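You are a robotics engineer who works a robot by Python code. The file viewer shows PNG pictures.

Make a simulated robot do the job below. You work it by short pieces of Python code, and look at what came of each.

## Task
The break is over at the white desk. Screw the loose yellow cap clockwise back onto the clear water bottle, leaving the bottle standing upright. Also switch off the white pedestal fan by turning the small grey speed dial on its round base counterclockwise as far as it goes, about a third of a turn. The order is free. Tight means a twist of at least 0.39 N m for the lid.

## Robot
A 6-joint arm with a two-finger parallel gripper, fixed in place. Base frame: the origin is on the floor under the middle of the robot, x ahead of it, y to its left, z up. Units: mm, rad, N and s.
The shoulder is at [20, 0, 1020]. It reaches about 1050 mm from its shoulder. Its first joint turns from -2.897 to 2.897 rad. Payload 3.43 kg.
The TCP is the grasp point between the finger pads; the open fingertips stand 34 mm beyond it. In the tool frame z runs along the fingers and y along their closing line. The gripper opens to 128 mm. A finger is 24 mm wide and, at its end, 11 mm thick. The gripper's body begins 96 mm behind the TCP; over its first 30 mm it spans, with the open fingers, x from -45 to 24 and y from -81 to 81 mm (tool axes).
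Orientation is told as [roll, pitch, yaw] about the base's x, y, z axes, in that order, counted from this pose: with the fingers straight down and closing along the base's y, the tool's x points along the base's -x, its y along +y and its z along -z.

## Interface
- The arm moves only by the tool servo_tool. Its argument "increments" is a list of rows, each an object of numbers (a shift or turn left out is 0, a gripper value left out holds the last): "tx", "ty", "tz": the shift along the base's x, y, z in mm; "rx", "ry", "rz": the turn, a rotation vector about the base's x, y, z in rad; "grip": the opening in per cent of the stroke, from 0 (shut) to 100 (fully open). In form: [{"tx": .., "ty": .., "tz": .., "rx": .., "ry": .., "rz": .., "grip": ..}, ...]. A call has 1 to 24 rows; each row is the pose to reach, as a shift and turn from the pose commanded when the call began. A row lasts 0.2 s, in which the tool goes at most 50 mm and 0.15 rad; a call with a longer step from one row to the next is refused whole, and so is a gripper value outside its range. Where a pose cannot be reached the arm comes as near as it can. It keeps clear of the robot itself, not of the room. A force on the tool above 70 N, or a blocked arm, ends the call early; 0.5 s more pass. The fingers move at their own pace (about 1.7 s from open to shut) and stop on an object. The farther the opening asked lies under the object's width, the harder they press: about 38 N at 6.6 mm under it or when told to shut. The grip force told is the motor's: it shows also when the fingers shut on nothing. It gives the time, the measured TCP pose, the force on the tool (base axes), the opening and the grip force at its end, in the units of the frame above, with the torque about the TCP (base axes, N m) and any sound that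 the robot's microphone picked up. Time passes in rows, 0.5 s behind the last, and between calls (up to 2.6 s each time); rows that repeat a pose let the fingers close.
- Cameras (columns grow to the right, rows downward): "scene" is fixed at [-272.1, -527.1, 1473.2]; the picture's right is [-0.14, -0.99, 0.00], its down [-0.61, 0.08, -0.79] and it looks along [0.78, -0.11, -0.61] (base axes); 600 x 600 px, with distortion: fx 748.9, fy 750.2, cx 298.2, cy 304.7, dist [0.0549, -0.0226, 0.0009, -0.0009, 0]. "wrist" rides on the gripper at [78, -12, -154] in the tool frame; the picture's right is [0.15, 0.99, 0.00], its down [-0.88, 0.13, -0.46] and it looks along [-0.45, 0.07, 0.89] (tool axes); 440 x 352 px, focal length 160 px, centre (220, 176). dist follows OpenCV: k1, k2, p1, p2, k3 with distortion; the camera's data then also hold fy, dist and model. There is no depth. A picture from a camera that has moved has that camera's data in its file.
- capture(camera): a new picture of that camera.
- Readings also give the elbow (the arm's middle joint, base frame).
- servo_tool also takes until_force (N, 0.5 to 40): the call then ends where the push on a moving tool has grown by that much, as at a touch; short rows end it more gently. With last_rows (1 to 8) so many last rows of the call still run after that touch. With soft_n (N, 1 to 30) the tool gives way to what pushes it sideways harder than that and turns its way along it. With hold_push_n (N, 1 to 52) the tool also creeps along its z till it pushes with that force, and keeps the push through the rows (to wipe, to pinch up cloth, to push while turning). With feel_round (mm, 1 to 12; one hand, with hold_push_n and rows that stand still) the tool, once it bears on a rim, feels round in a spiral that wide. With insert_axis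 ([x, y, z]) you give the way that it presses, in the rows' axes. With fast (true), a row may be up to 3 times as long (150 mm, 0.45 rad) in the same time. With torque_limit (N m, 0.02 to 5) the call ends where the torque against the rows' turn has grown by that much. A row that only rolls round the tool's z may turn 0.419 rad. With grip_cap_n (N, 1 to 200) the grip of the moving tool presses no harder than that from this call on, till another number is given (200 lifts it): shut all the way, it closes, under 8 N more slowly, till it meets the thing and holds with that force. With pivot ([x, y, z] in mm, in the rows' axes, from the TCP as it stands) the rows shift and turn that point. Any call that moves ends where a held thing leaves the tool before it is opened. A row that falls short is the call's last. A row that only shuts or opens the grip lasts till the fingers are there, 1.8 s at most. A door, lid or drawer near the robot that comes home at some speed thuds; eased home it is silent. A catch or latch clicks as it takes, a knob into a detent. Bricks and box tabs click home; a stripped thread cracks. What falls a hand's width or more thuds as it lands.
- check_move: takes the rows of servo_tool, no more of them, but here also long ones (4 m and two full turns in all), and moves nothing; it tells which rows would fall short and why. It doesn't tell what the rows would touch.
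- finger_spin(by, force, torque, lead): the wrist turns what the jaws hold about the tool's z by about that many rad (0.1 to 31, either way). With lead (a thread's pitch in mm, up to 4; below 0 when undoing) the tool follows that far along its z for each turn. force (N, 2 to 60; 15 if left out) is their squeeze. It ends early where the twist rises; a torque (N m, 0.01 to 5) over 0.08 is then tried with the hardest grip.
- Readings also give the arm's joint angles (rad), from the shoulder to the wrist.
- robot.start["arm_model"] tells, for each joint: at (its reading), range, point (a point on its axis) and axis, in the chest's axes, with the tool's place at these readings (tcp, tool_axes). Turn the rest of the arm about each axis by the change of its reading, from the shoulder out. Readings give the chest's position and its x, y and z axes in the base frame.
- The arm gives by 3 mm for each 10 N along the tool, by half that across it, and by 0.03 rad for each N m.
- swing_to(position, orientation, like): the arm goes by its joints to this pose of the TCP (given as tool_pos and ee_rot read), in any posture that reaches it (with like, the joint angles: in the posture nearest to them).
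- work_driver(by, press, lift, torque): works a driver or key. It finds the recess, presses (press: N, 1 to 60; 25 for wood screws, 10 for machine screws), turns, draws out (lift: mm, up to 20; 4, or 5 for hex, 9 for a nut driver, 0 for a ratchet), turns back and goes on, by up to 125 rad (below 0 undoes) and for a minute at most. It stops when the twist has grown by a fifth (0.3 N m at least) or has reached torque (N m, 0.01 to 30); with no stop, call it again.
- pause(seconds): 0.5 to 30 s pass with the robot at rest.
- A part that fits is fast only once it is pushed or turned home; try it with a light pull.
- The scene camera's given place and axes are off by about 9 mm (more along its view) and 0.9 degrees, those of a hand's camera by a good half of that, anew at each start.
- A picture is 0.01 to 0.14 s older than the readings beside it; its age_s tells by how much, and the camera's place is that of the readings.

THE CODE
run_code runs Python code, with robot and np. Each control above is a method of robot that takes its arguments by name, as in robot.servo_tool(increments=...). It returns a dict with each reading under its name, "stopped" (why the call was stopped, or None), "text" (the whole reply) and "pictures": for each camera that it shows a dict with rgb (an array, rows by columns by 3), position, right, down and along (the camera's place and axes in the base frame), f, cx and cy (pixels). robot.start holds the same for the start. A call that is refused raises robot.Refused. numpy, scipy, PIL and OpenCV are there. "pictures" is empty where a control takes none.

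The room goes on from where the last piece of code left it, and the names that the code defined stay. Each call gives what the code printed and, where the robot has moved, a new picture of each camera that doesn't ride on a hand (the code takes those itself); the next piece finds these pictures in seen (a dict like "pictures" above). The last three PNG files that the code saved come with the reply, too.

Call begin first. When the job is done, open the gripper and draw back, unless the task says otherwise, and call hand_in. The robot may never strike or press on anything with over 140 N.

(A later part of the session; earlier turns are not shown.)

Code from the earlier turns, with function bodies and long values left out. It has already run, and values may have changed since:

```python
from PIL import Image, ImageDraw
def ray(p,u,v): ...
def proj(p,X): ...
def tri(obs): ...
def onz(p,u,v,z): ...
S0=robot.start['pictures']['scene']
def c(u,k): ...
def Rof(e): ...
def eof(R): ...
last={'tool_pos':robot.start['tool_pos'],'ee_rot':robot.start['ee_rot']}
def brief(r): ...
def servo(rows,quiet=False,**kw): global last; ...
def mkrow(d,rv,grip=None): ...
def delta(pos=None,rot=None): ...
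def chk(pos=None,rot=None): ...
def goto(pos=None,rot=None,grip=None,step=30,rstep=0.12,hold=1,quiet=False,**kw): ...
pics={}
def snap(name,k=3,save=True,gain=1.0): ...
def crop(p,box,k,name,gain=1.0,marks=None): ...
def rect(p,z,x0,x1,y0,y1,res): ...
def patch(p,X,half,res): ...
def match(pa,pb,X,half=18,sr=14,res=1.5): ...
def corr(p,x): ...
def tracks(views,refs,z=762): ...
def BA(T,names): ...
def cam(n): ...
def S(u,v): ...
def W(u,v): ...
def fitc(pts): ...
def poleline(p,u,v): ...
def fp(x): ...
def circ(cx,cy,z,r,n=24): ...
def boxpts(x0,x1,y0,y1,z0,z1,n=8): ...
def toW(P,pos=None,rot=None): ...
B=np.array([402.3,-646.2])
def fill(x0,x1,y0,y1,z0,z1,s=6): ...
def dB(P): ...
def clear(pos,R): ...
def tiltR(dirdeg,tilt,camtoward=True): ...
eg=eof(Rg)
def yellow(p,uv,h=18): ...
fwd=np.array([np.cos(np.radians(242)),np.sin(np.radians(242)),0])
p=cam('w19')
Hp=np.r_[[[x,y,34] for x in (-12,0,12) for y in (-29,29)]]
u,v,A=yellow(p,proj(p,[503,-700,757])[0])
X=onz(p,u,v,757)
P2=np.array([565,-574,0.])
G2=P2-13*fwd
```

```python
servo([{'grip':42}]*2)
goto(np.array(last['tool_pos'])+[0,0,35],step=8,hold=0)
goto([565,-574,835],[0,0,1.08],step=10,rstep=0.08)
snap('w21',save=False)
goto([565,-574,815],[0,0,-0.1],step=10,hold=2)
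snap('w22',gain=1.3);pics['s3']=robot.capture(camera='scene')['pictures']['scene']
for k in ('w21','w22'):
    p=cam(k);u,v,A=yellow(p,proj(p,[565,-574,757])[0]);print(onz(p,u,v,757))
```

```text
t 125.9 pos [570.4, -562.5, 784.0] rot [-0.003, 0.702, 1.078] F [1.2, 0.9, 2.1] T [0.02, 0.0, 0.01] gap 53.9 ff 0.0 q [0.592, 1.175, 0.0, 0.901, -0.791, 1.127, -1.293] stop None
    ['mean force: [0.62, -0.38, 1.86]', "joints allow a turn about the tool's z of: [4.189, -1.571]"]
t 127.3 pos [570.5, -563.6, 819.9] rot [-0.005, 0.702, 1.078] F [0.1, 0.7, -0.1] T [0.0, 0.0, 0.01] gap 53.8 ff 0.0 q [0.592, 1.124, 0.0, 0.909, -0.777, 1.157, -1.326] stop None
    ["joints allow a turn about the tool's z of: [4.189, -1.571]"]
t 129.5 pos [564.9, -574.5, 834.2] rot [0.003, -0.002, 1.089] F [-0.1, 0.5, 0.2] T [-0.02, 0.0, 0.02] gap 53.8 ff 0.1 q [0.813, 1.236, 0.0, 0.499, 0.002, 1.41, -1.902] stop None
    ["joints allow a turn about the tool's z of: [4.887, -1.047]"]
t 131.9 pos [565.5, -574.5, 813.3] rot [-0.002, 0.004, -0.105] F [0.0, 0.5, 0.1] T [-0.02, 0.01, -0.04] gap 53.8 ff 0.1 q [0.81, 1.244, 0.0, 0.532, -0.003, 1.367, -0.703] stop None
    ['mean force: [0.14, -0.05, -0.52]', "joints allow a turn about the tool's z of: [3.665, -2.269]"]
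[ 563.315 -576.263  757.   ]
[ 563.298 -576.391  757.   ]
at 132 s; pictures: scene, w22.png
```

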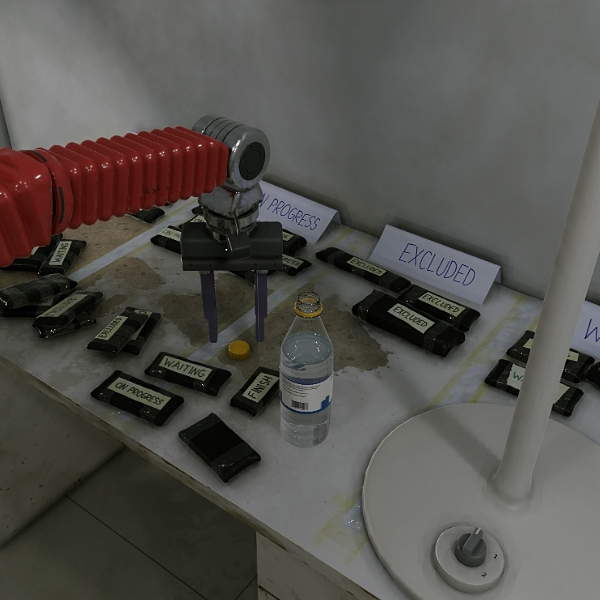

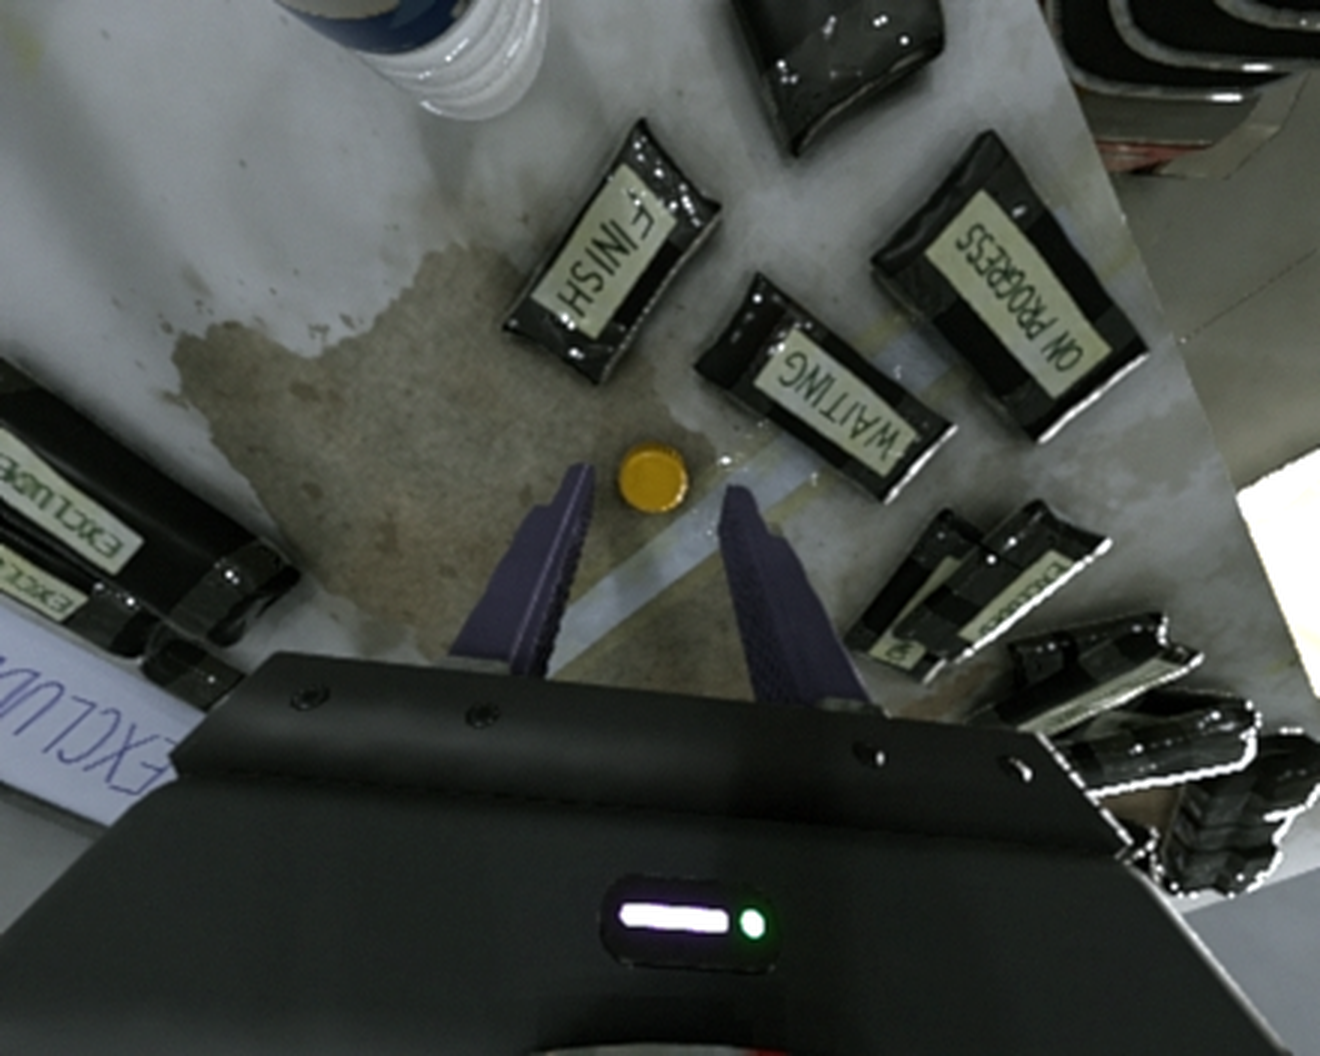

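```python
crop(cam('s3'),(205,320,275,370),14,'d',1.5,proj(cam('s3'),np.r_[circ(563.3,-576.3,763,15.5),circ(563.3,-576.3,750,15.5)]))
goto([563.3,-576.3,790],[0,0,-0.1],grip=36,step=5,hold=2,until_force=3)
goto([563.3,-576.3,780],[0,0,-0.1],step=0.7,hold=1,until_force=2.5)
```

```text
t 133.5 pos [563.3, -575.8, 790.8] rot [0.001, 0.0, -0.098] F [0.5, -0.3, -0.5] T [0.01, 0.0, -0.01] gap 45.7 ff 0.0 q [0.815, 1.262, 0.0, 0.559, 0.002, 1.319, -0.717] stop None
    ['mean force: [0.08, -0.33, -0.1]', "joints allow a turn about the tool's z of: [3.665, -2.269]"]
t 136.7 pos [563.1, -574.3, 783.7] rot [0.001, 0.0, -0.098] F [1.2, -0.2, 1.9] T [0.03, -0.02, -0.04] gap 45.7 ff 0.1 q [0.815, 1.258, 0.0, 0.579, 0.002, 1.302, -0.717] stop stopped in row 13: the force on the tool changed by as much as was asked; the commanded pose now lies on the row's line, as far along as the tool got
    ["joints allow a turn about the tool's z of: [3.665, -2.269]", "stopped in row 13: the force on the tool changed by as much as was asked; the commanded pose now lies on the row's line, as far along as the tool got"]
at 137 s; pictures: scene, d.png
```

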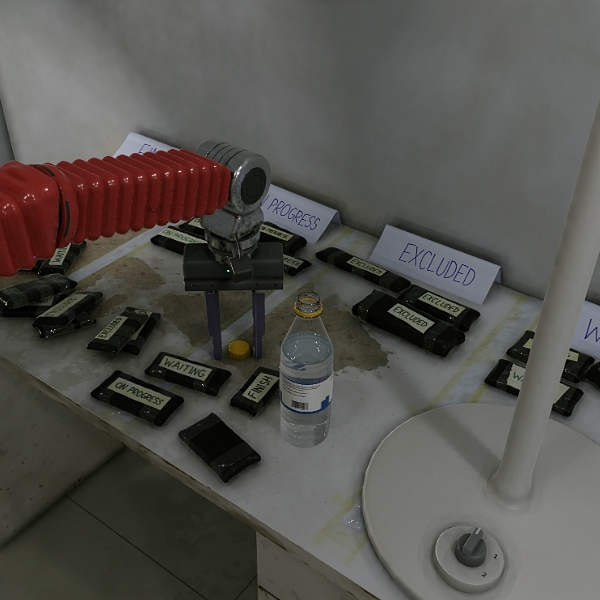

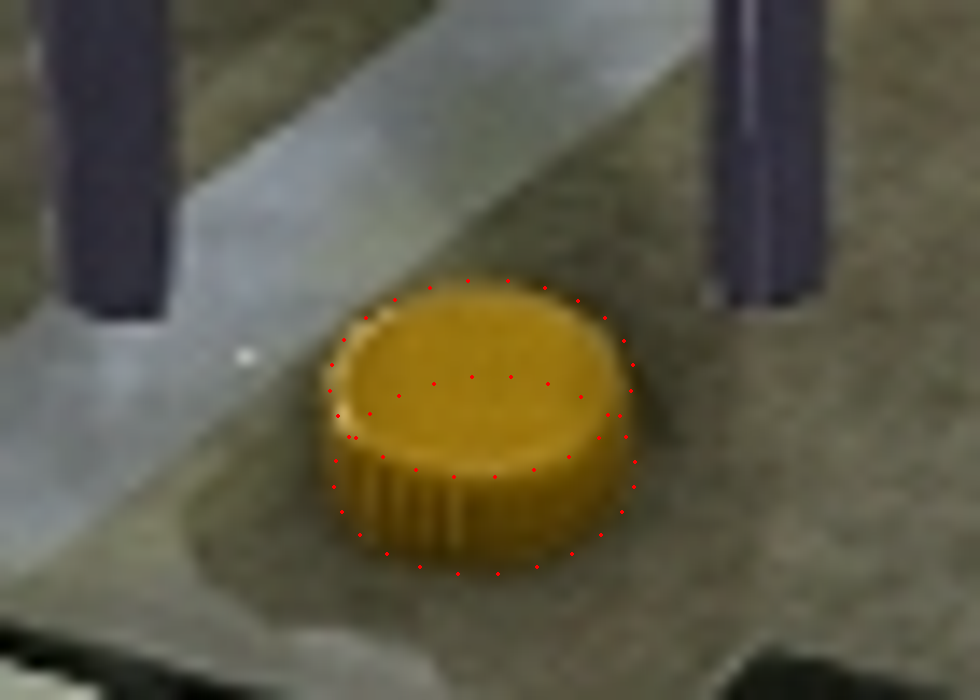

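```python
servo([{'tz':3.2}]*3)
servo([{'tz':0,'grip':0}]*4,grip_cap_n=12)
snap('w23',save=False)
servo([{'grip':34}]*2)
servo([{'rz':0.1*i} for i in range(1,17)]+[{'rz':1.6}]*2)
snap('w24',save=False)
servo([{'grip':0}]*4,grip_cap_n=12)
snap('w25',save=False)
ims=[crop(pics[k],(190,132,250,192),8,None,1.4) for k in ('w23','w24','w25')]
Image.fromarray(np.hstack([np.array(i) for i in ims])).save('d.png')
for k in ('w23','w24','w25'):
    p=cam(k);u,v,A=yellow(p,(219,162));X=onz(p,u,v,756.5);print(u,v,A,X,(X-p['tool_pos'])@Rof(p['ee_rot']))
```

```text
t 137.4 pos [561.6, -573.4, 785.5] rot [0.001, 0.0, -0.098] F [-0.5, -0.4, 1.0] T [-0.02, -0.04, 0.0] gap 45.7 ff 0.1 q [0.815, 1.257, 0.0, 0.579, 0.002, 1.306, -0.717] stop None
    ['mean force: [0.48, 0.15, 0.04]', "joints allow a turn about the tool's z of: [3.665, -2.269]"]
t 139.8 pos [562.7, -574.4, 786.8] rot [0.001, 0.002, -0.098] F [0.6, -0.6, 0.2] T [0.01, -0.01, 0.0] gap 30.8 ff 11.0 q [0.815, 1.255, 0.0, 0.578, 0.0, 1.307, -0.716] stop None
    ['mean force: [-0.01, -0.06, 0.08]', "joints allow a turn about the tool's z of: [3.665, -2.269]"]
t 140.8 pos [561.8, -574.9, 786.6] rot [0.0, 0.0, -0.098] F [0.6, -0.6, -0.4] T [0.02, -0.03, 0.01] gap 43.9 ff 0.1 q [0.813, 1.258, 0.0, 0.574, -0.002, 1.309, -0.716] stop None
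    ['mean force: [-0.07, -0.26, 0.02]', "joints allow a turn about the tool's z of: [3.665, -2.269]"]
t 144.5 pos [563.9, -575.6, 786.8] rot [0.004, -0.002, 1.502] F [0.1, 1.2, -0.1] T [-0.03, 0.01, -0.01] gap 43.9 ff 0.0 q [0.813, 1.272, 0.0, 0.546, -0.002, 1.328, -2.316] stop None
    ['mean force: [0.25, 0.35, 0.02]', "joints allow a turn about the tool's z of: [5.236, -0.698]"]
t 146.7 pos [563.7, -575.6, 786.9] rot [0.006, -0.002, 1.501] F [0.2, -0.4, 2.6] T [-0.01, -0.01, 0.04] gap 31.1 ff 10.9 q [0.813, 1.272, 0.0, 0.546, -0.002, 1.328, -2.314] stop None
    ['mean force: [0.25, 0.02, 0.76]', "joints allow a turn about the tool's z of: [5.236, -0.698]"]
218.87659402993867 168.34422157619926 508.3389316913848 [ 562.674 -573.828  756.5  ] [ 0.021  0.537 30.301]
218.494001562192 167.30591168926185 522.1156423392451 [ 563.266 -575.684  756.5  ] [ 0.188  0.505 30.302]
219.13708852951783 167.1408822579754 490.42741631606805 [ 562.197 -575.933  756.5  ] [ 0.498  1.294 30.407]
at 147 s; pictures: scene, d.png
```

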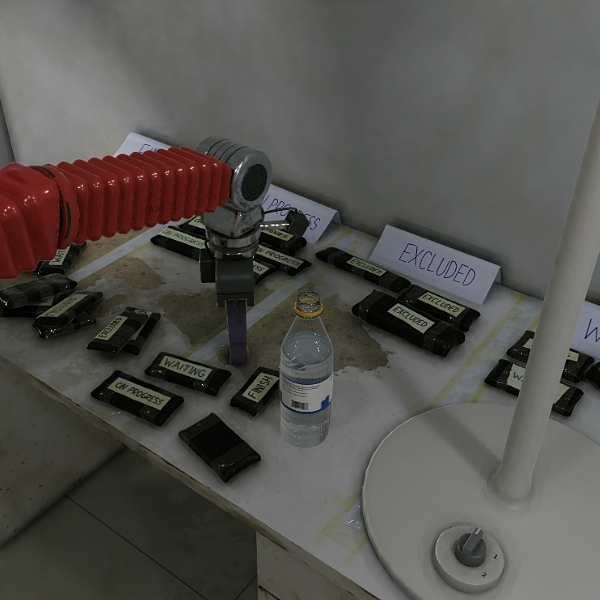

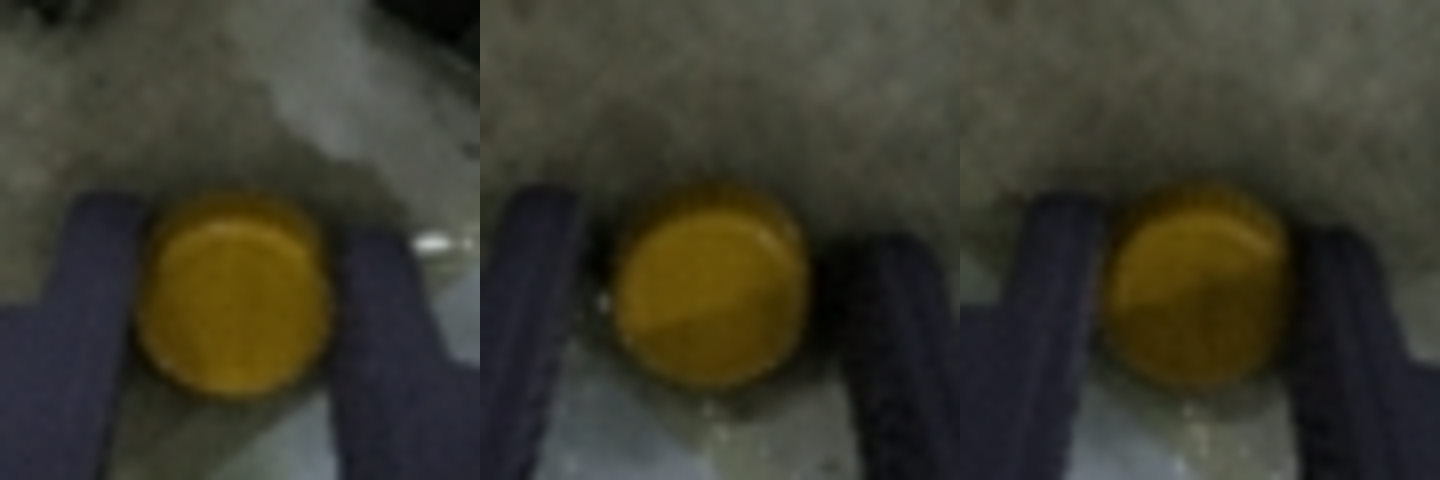

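```python
servo([{'grip':0}]*3,grip_cap_n=200)
goto([555,-565,860],[0,0,1.5],step=12,hold=0)
goto([500,-520,1035],[0,0,1.5],step=25,hold=0)
goto([400,-600,1035],[0,0,1.5],step=20,hold=2);snap('w26',save=False)
goto([402,-646,1028],[0,0,1.5],step=12,hold=2);snap('w27',gain=1.3)
pics['s4']=robot.capture(camera='scene')['pictures']['scene']
crop(cam('s4'),(275,255,345,335),12,'d',1.5,proj(cam('s4'),np.r_[circ(*B,962,12.7),circ(*B,950,16)]))
crop(cam('w26'),(185,80,265,190),9,'d1',1.3,proj(cam('w26'),np.r_[circ(*B,962,12.7),circ(*B,950,16)]))
```

```text
t 147.4 pos [563.8, -575.7, 786.9] rot [0.006, -0.002, 1.501] F [0.2, -0.7, 3.2] T [-0.02, -0.01, 0.0] gap 30.6 ff 36.5 q [0.813, 1.274, 0.0, 0.543, -0.002, 1.33, -2.314] stop None
    ['mean force: [-0.08, 0.07, 1.79]', "joints allow a turn about the tool's z of: [5.236, -0.698]"]
t 149.2 pos [553.9, -564.2, 859.6] rot [-0.002, -0.003, 1.5] F [-1.2, 0.3, 0.1] T [-0.01, 0.02, 0.03] gap 30.6 ff 36.0 q [0.813, 1.117, 0.0, 0.667, 0.003, 1.356, -2.316] stop None
    ["joints allow a turn about the tool's z of: [5.236, -0.698]"]
t 151.2 pos [500.9, -520.8, 1035.2] rot [-0.002, -0.003, 1.5] F [-1.2, 0.6, -0.1] T [-0.01, 0.02, -0.05] gap 30.6 ff 35.9 q [0.826, 0.764, 0.0, 0.887, 0.003, 1.491, -2.328] stop None
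    ["joints allow a turn about the tool's z of: [5.236, -0.698]"]
t 153.1 pos [397.8, -600.4, 1036.3] rot [-0.004, 0.004, 1.501] F [0.2, -0.1, 0.0] T [-0.01, 0.02, -0.03] gap 30.6 ff 36.1 q [1.009, 0.761, 0.0, 0.888, -0.002, 1.485, -2.51] stop None
    ['mean force: [-0.6, -0.24, 0.14]', "joints allow a turn about the tool's z of: [5.411, -0.349]"]
t 154.4 pos [404.1, -644.1, 1024.6] rot [-0.004, 0.004, 1.501] F [0.2, 0.3, 0.4] T [0.0, -0.01, 0.01] gap 30.6 ff 36.2 q [1.035, 0.965, 0.0, 0.546, -0.002, 1.625, -2.536] stop None
    ['mean force: [0.25, -0.46, 0.35]', "joints allow a turn about the tool's z of: [5.411, -0.349]"]
at 154 s; pictures: scene, w27.png, d.png, d1.png
```

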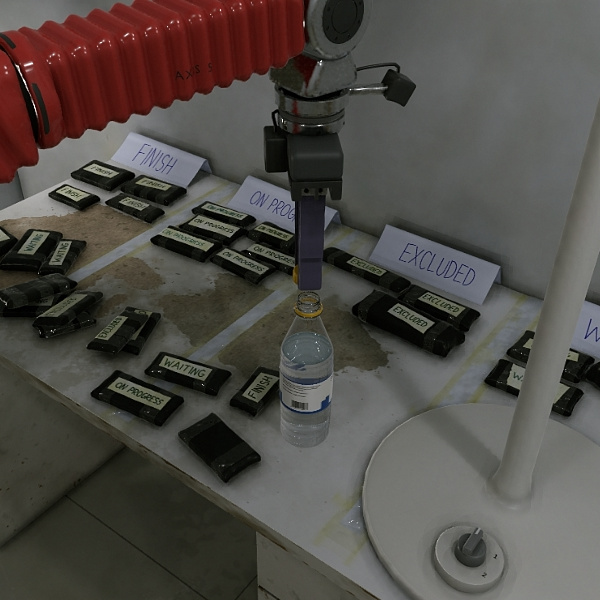

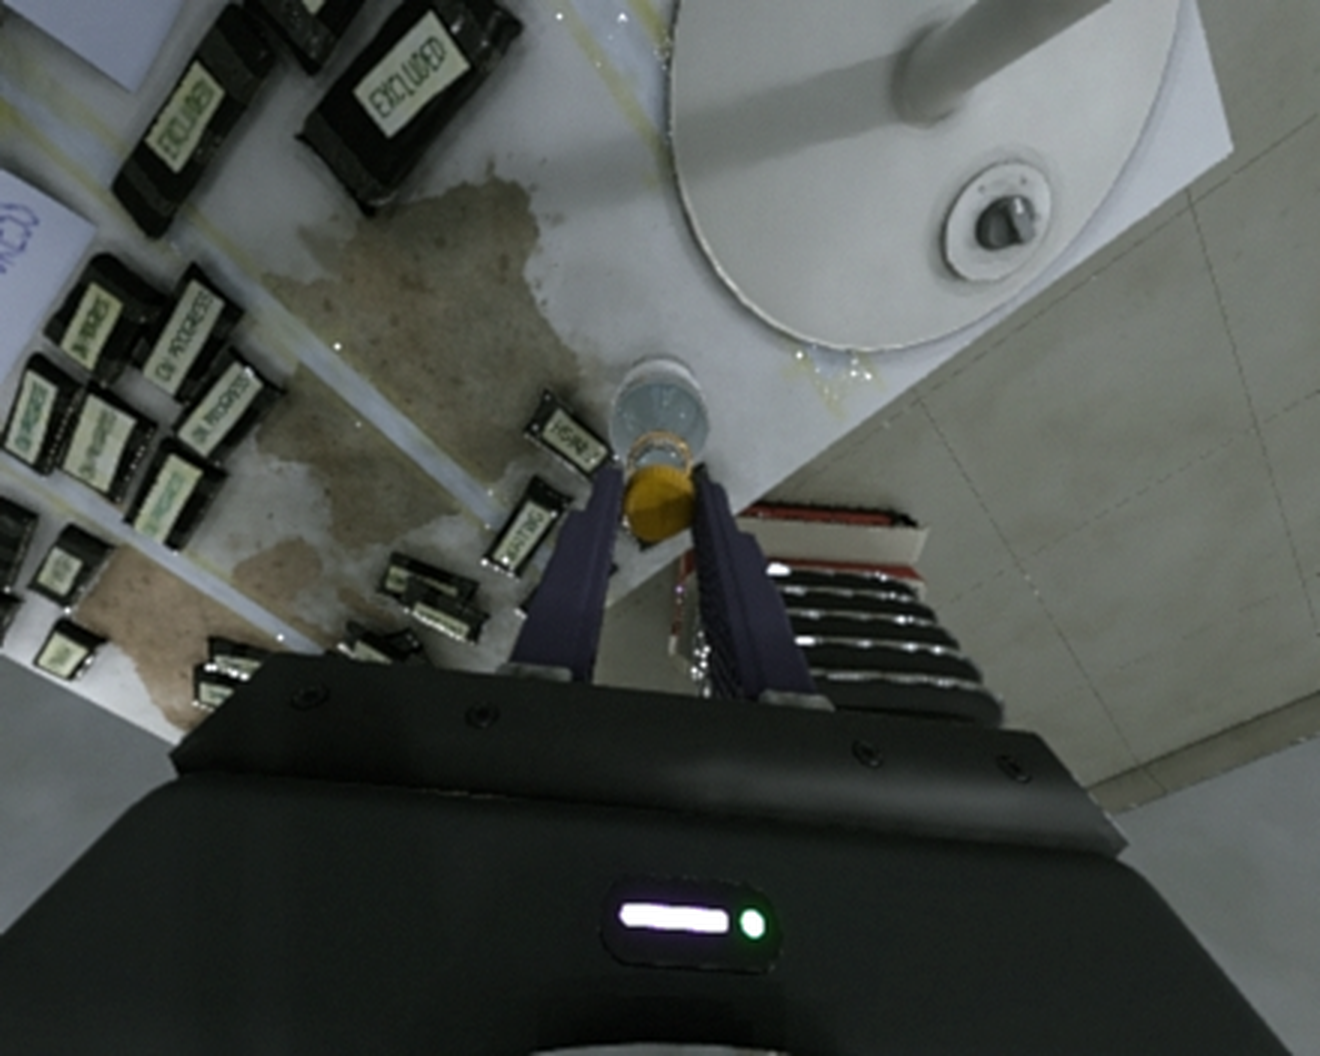

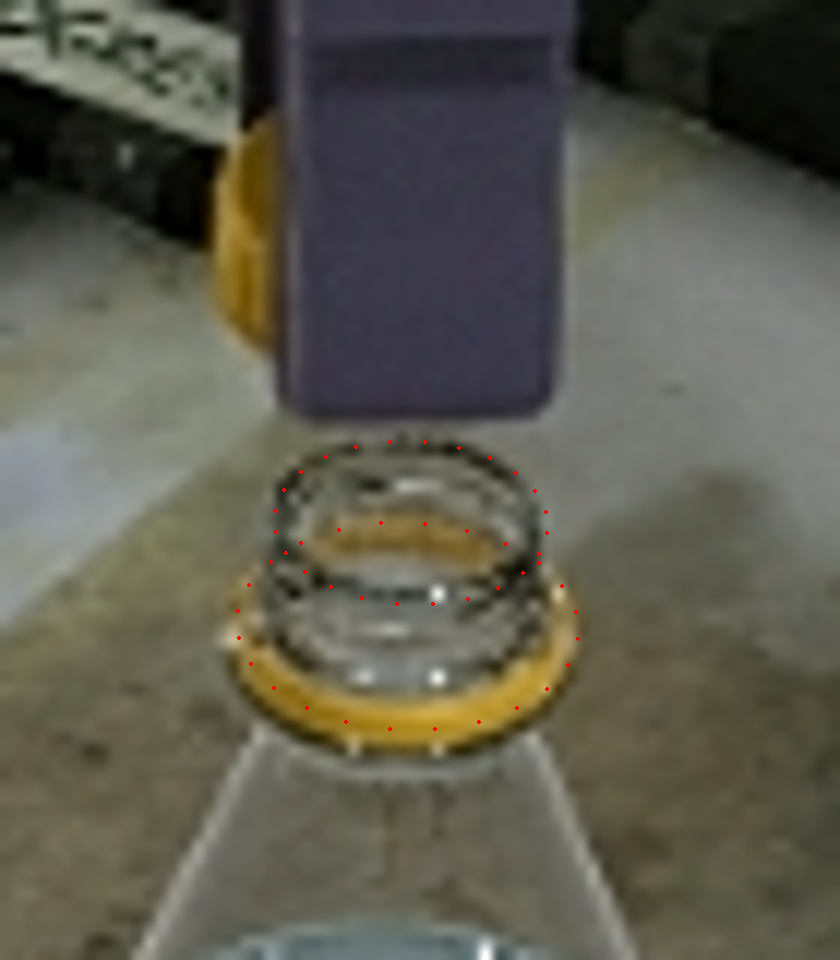

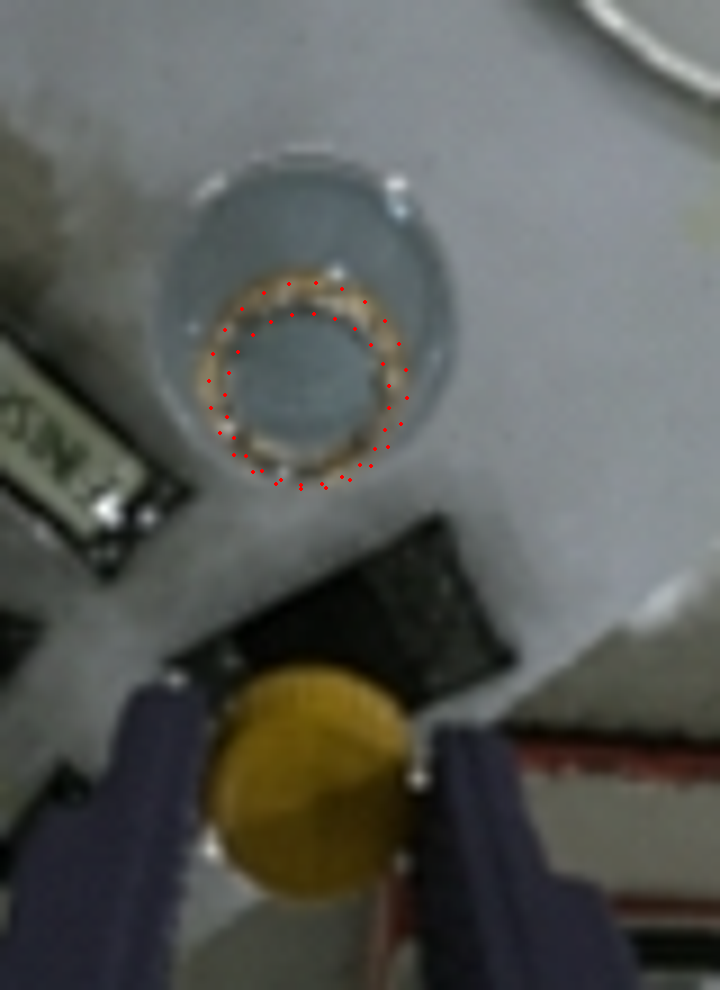

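```python
def look(n,gain=1.5):
    snap('w'+n,save=False);pics['s'+n]=robot.capture(camera='scene')['pictures']['scene']
    a=crop(pics['s'+n],(283,270,333,330),14,None,gain);b=crop(pics['w'+n],(194,130,244,190),14,None,gain)
    Image.fromarray(np.hstack([np.array(a),np.array(b)])).save('l'+n+'.png')
goto([402.3,-646.6,1004.5],[0,0,1.5],step=4,hold=3,until_force=2.5)
look('28')
```

```text
t 156.4 pos [400.3, -648.3, 1007.2] rot [0.007, -0.004, 1.493] F [0.5, -0.1, -0.1] T [-0.01, 0.02, 0.0] gap 30.6 ff 35.8 q [1.038, 0.986, 0.0, 0.553, -0.003, 1.609, -2.531] stop None
    ['mean force: [-0.13, -0.23, 0.11]', "joints allow a turn about the tool's z of: [5.411, -0.349]"]
at 156 s; pictures: scene, l28.png
```

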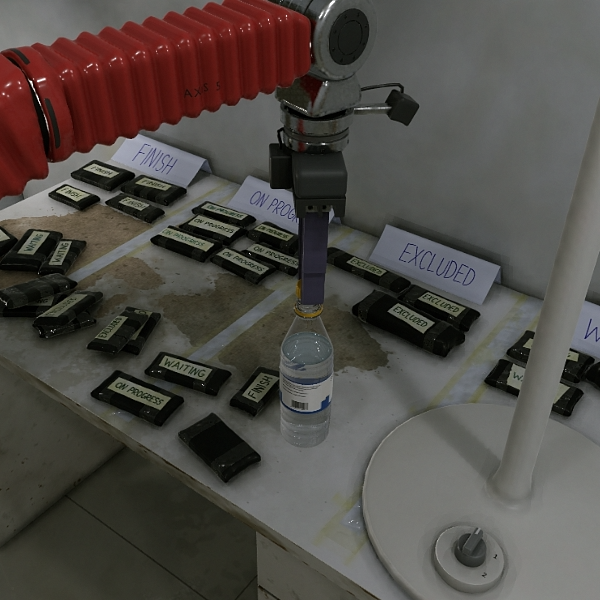

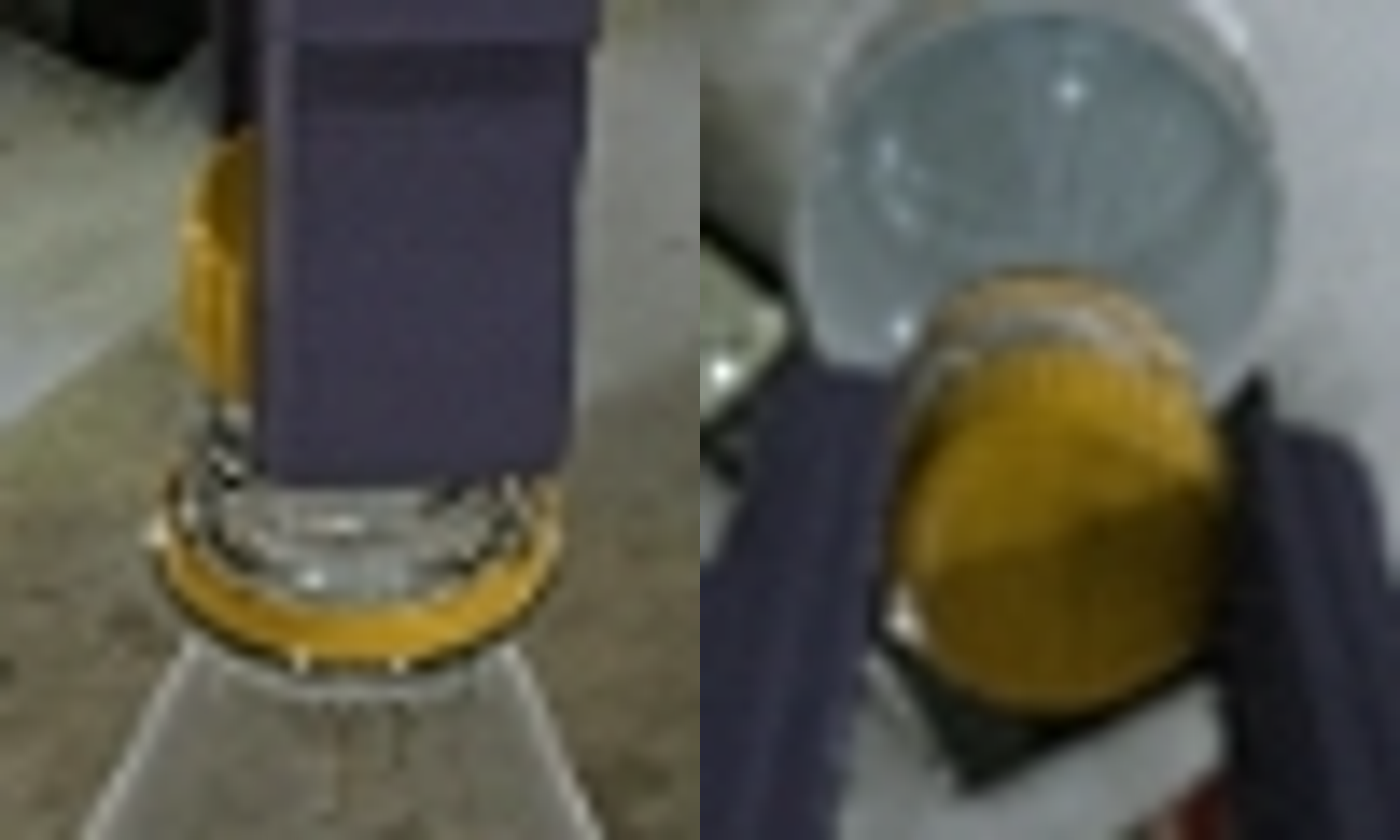

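```python
servo([dict(tx=1.3,ty=0.4,tz=-4,rx=-0.002,ry=0.001)]*3,until_force=3)
look('29')
servo([dict(tz=-0.7*i) for i in range(1,24)],until_force=3)
look('30')
```

```text
t 157.2 pos [403.9, -647.2, 1002.8] rot [0.007, -0.004, 1.493] F [-0.3, -0.4, -0.1] T [0.02, 0.02, 0.0] gap 30.6 ff 35.6 q [1.037, 0.983, 0.0, 0.567, -0.003, 1.599, -2.529] stop None
    ['mean force: [-0.08, -0.11, 0.09]', "joints allow a turn about the tool's z of: [5.411, -0.349]"]
t 160.7 pos [403.7, -649.5, 994.3] rot [0.007, -0.005, 1.493] F [-0.1, -0.5, 1.5] T [-0.01, 0.04, -0.02] gap 30.6 ff 36.1 q [1.035, 0.981, 0.0, 0.593, -0.003, 1.574, -2.529] stop stopped in row 15: the force on the tool changed by as much as was asked; the commanded pose now lies on the row's line, as far along as the tool got
    ["joints allow a turn about the tool's z of: [5.411, -0.349]", "stopped in row 15: the force on the tool changed by as much as was asked; the commanded pose now lies on the row's line, as far along as the tool got"]
at 161 s; pictures: scene, l29.png, l30.png
```

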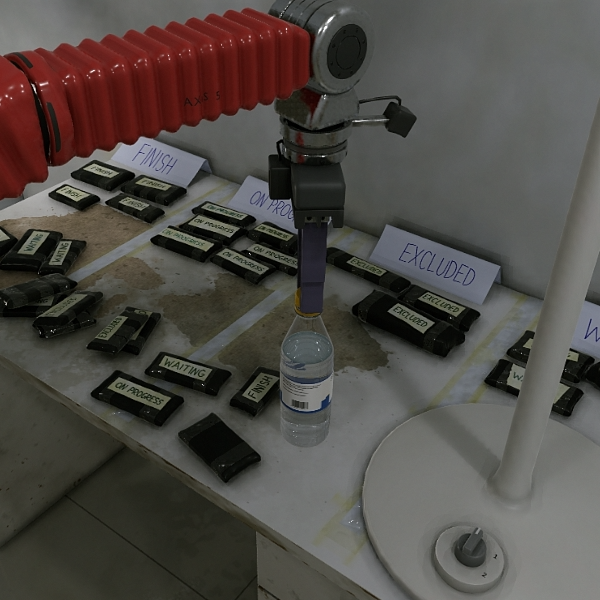

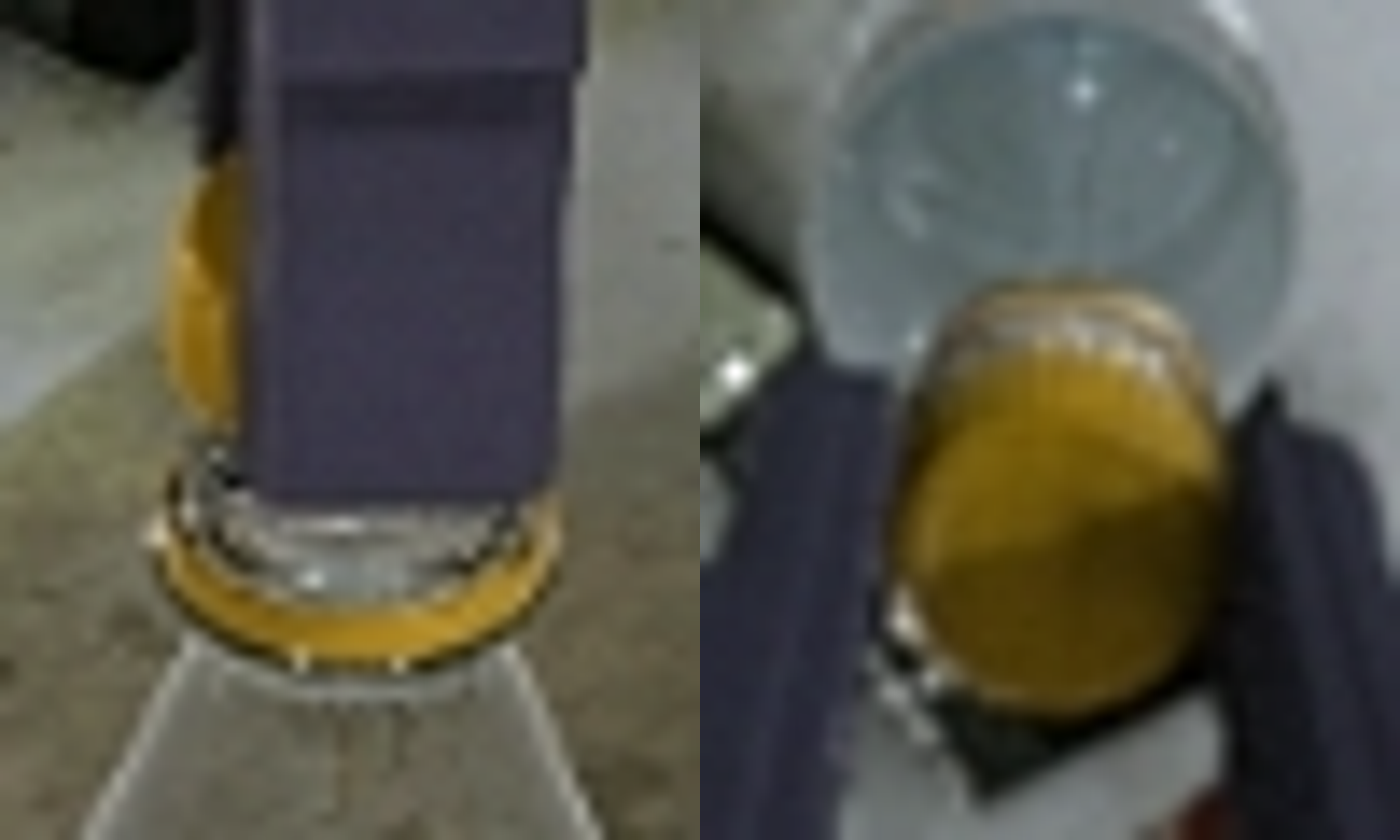

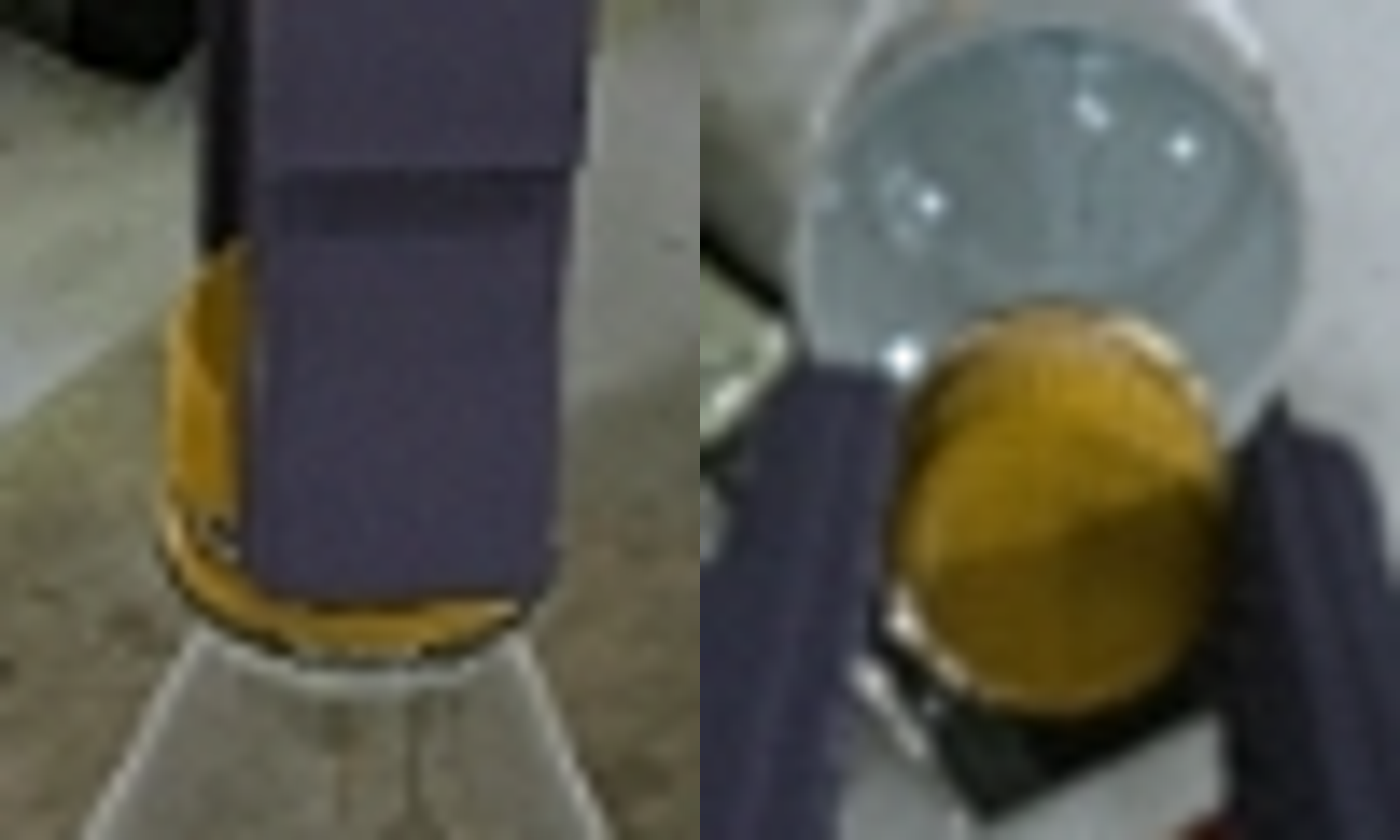

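```python
servo([dict(tx=-1.1,ty=0.4)]*3)
servo([dict(tz=0)]*8,hold_push_n=10)
r=robot.pause(seconds=1);last=r;brief(r)
look('31')
def bott(n):
    p=robot.capture(camera='scene')['pictures']['scene'];pics['s'+n]=p
    Image.fromarray(np.hstack([np.array(crop(q,(265,270,350,460),6,None,1.5)) for q in (S0,p)])).save('b'+n+'.png')
bott('31b')
```

```text
t 161.3 pos [402.5, -647.6, 994.3] rot [0.005, -0.004, 1.493] F [1.0, 0.4, 1.8] T [-0.02, -0.05, 0.01] gap 30.6 ff 35.9 q [1.037, 0.972, 0.0, 0.611, -0.002, 1.564, -2.529] stop None
    ['mean force: [0.03, 0.2, 2.06]', "joints allow a turn about the tool's z of: [5.411, -0.349]"]
t 163.3 pos [402.5, -647.4, 994.2] rot [0.003, -0.002, 1.493] F [-0.7, 2.0, 12.2] T [0.01, -0.01, 0.01] gap 30.6 ff 36.4 q [1.037, 0.969, 0.0, 0.62, -0.002, 1.559, -2.529] stop None
    ['mean force: [0.87, 0.24, 8.82]', "joints allow a turn about the tool's z of: [5.411, -0.349]"]
t 164.3 pos [402.5, -647.3, 994.2] rot [0.003, -0.002, 1.493] F [-0.2, 1.0, 11.9] T [0.02, 0.02, -0.01] gap 30.6 ff 36.3 q [1.037, 0.969, 0.0, 0.618, -0.002, 1.559, -2.529] stop None
    ['mean force: [0.3, 0.19, 11.06]']
at 164 s; pictures: scene, l31.png, b31b.png
```

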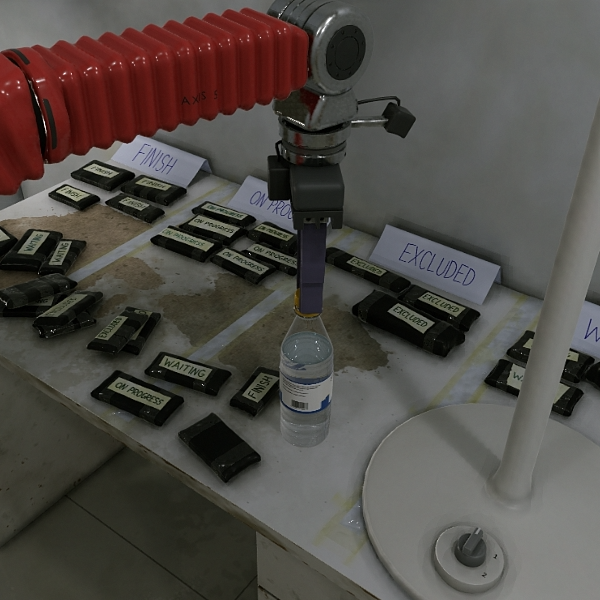

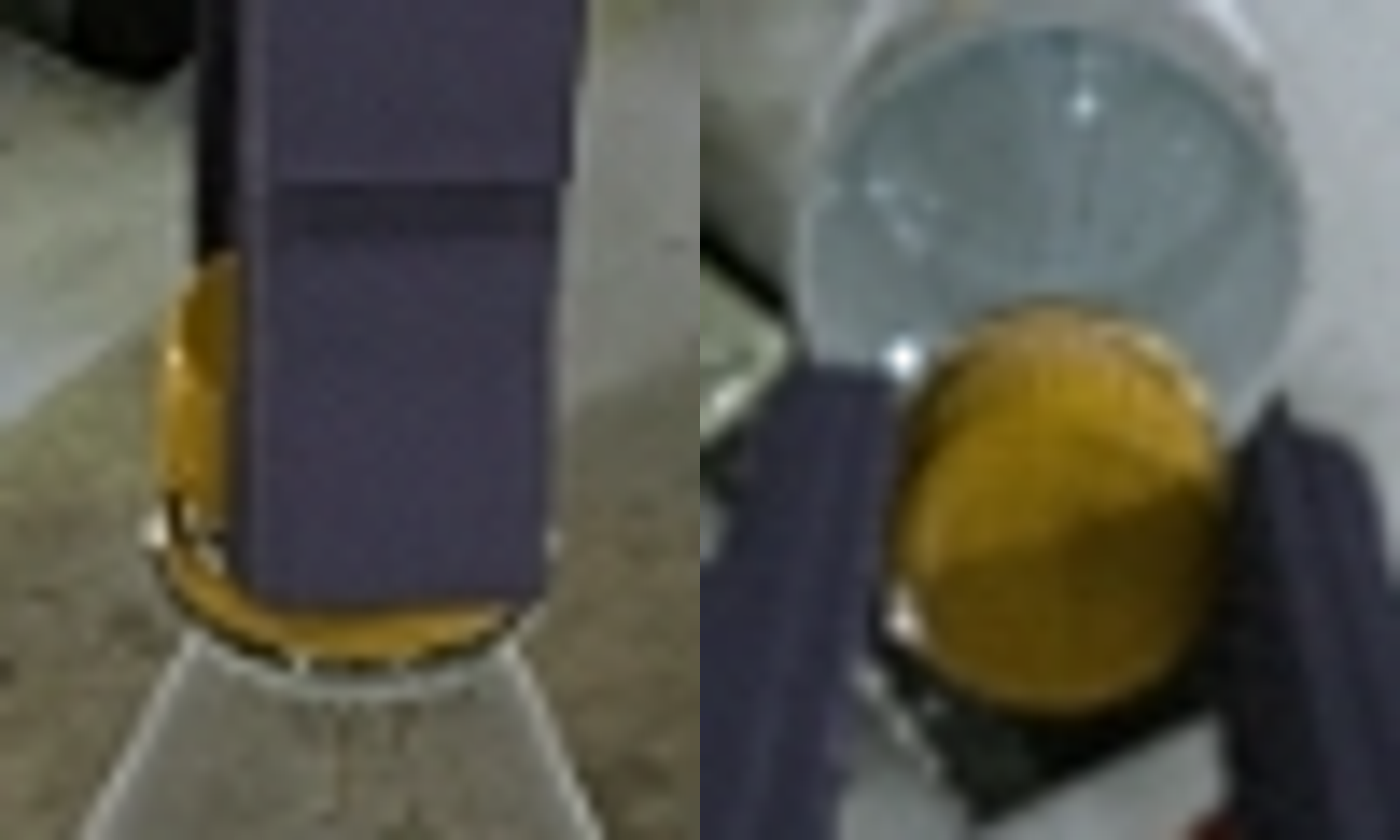

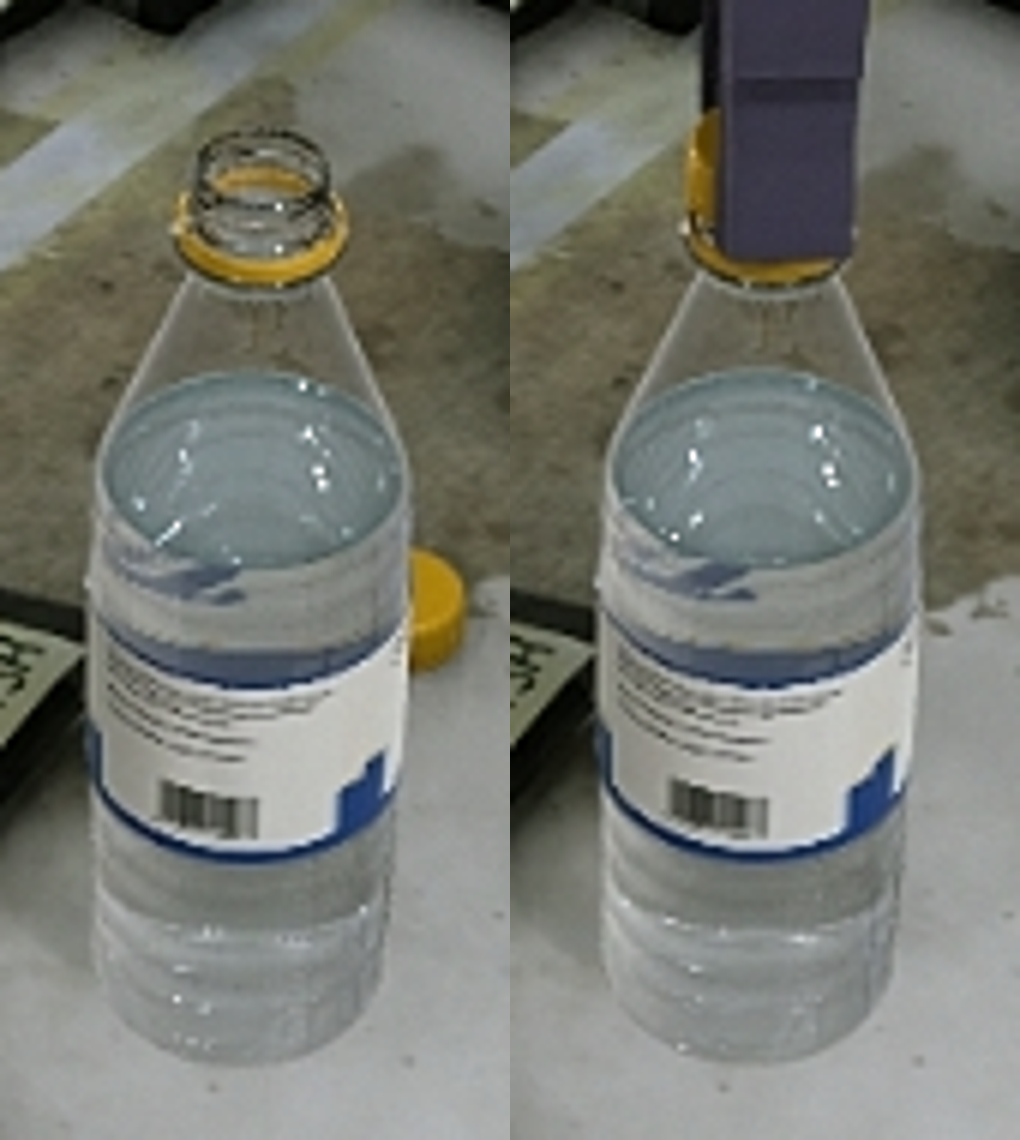

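```python
r=servo([dict(rz=-0.1*i) for i in range(1,17)],hold_push_n=12,torque_limit=0.2)
r=robot.pause(seconds=0.6);last=r;brief(r)
look('32');bott('32b')
```

```text
t 167.9 pos [402.6, -647.2, 993.3] rot [0.006, -0.002, -0.104] F [0.4, 0.7, 9.7] T [0.07, 0.04, 0.03] gap 30.6 ff 35.9 q [1.038, 0.962, 0.0, 0.634, 0.003, 1.55, -0.935] stop None
    ["joints allow a turn about the tool's z of: [3.84, -1.92]"]
t 168.5 pos [402.6, -647.2, 993.3] rot [0.006, -0.002, -0.106] F [0.0, 0.6, 9.9] T [0.07, 0.03, -0.01] gap 30.6 ff 36.6 q [1.038, 0.962, 0.0, 0.634, 0.003, 1.548, -0.935] stop None
    ['mean force: [0.39, 0.12, 10.15]']
at 168 s; pictures: scene, l32.png, b32b.png
```

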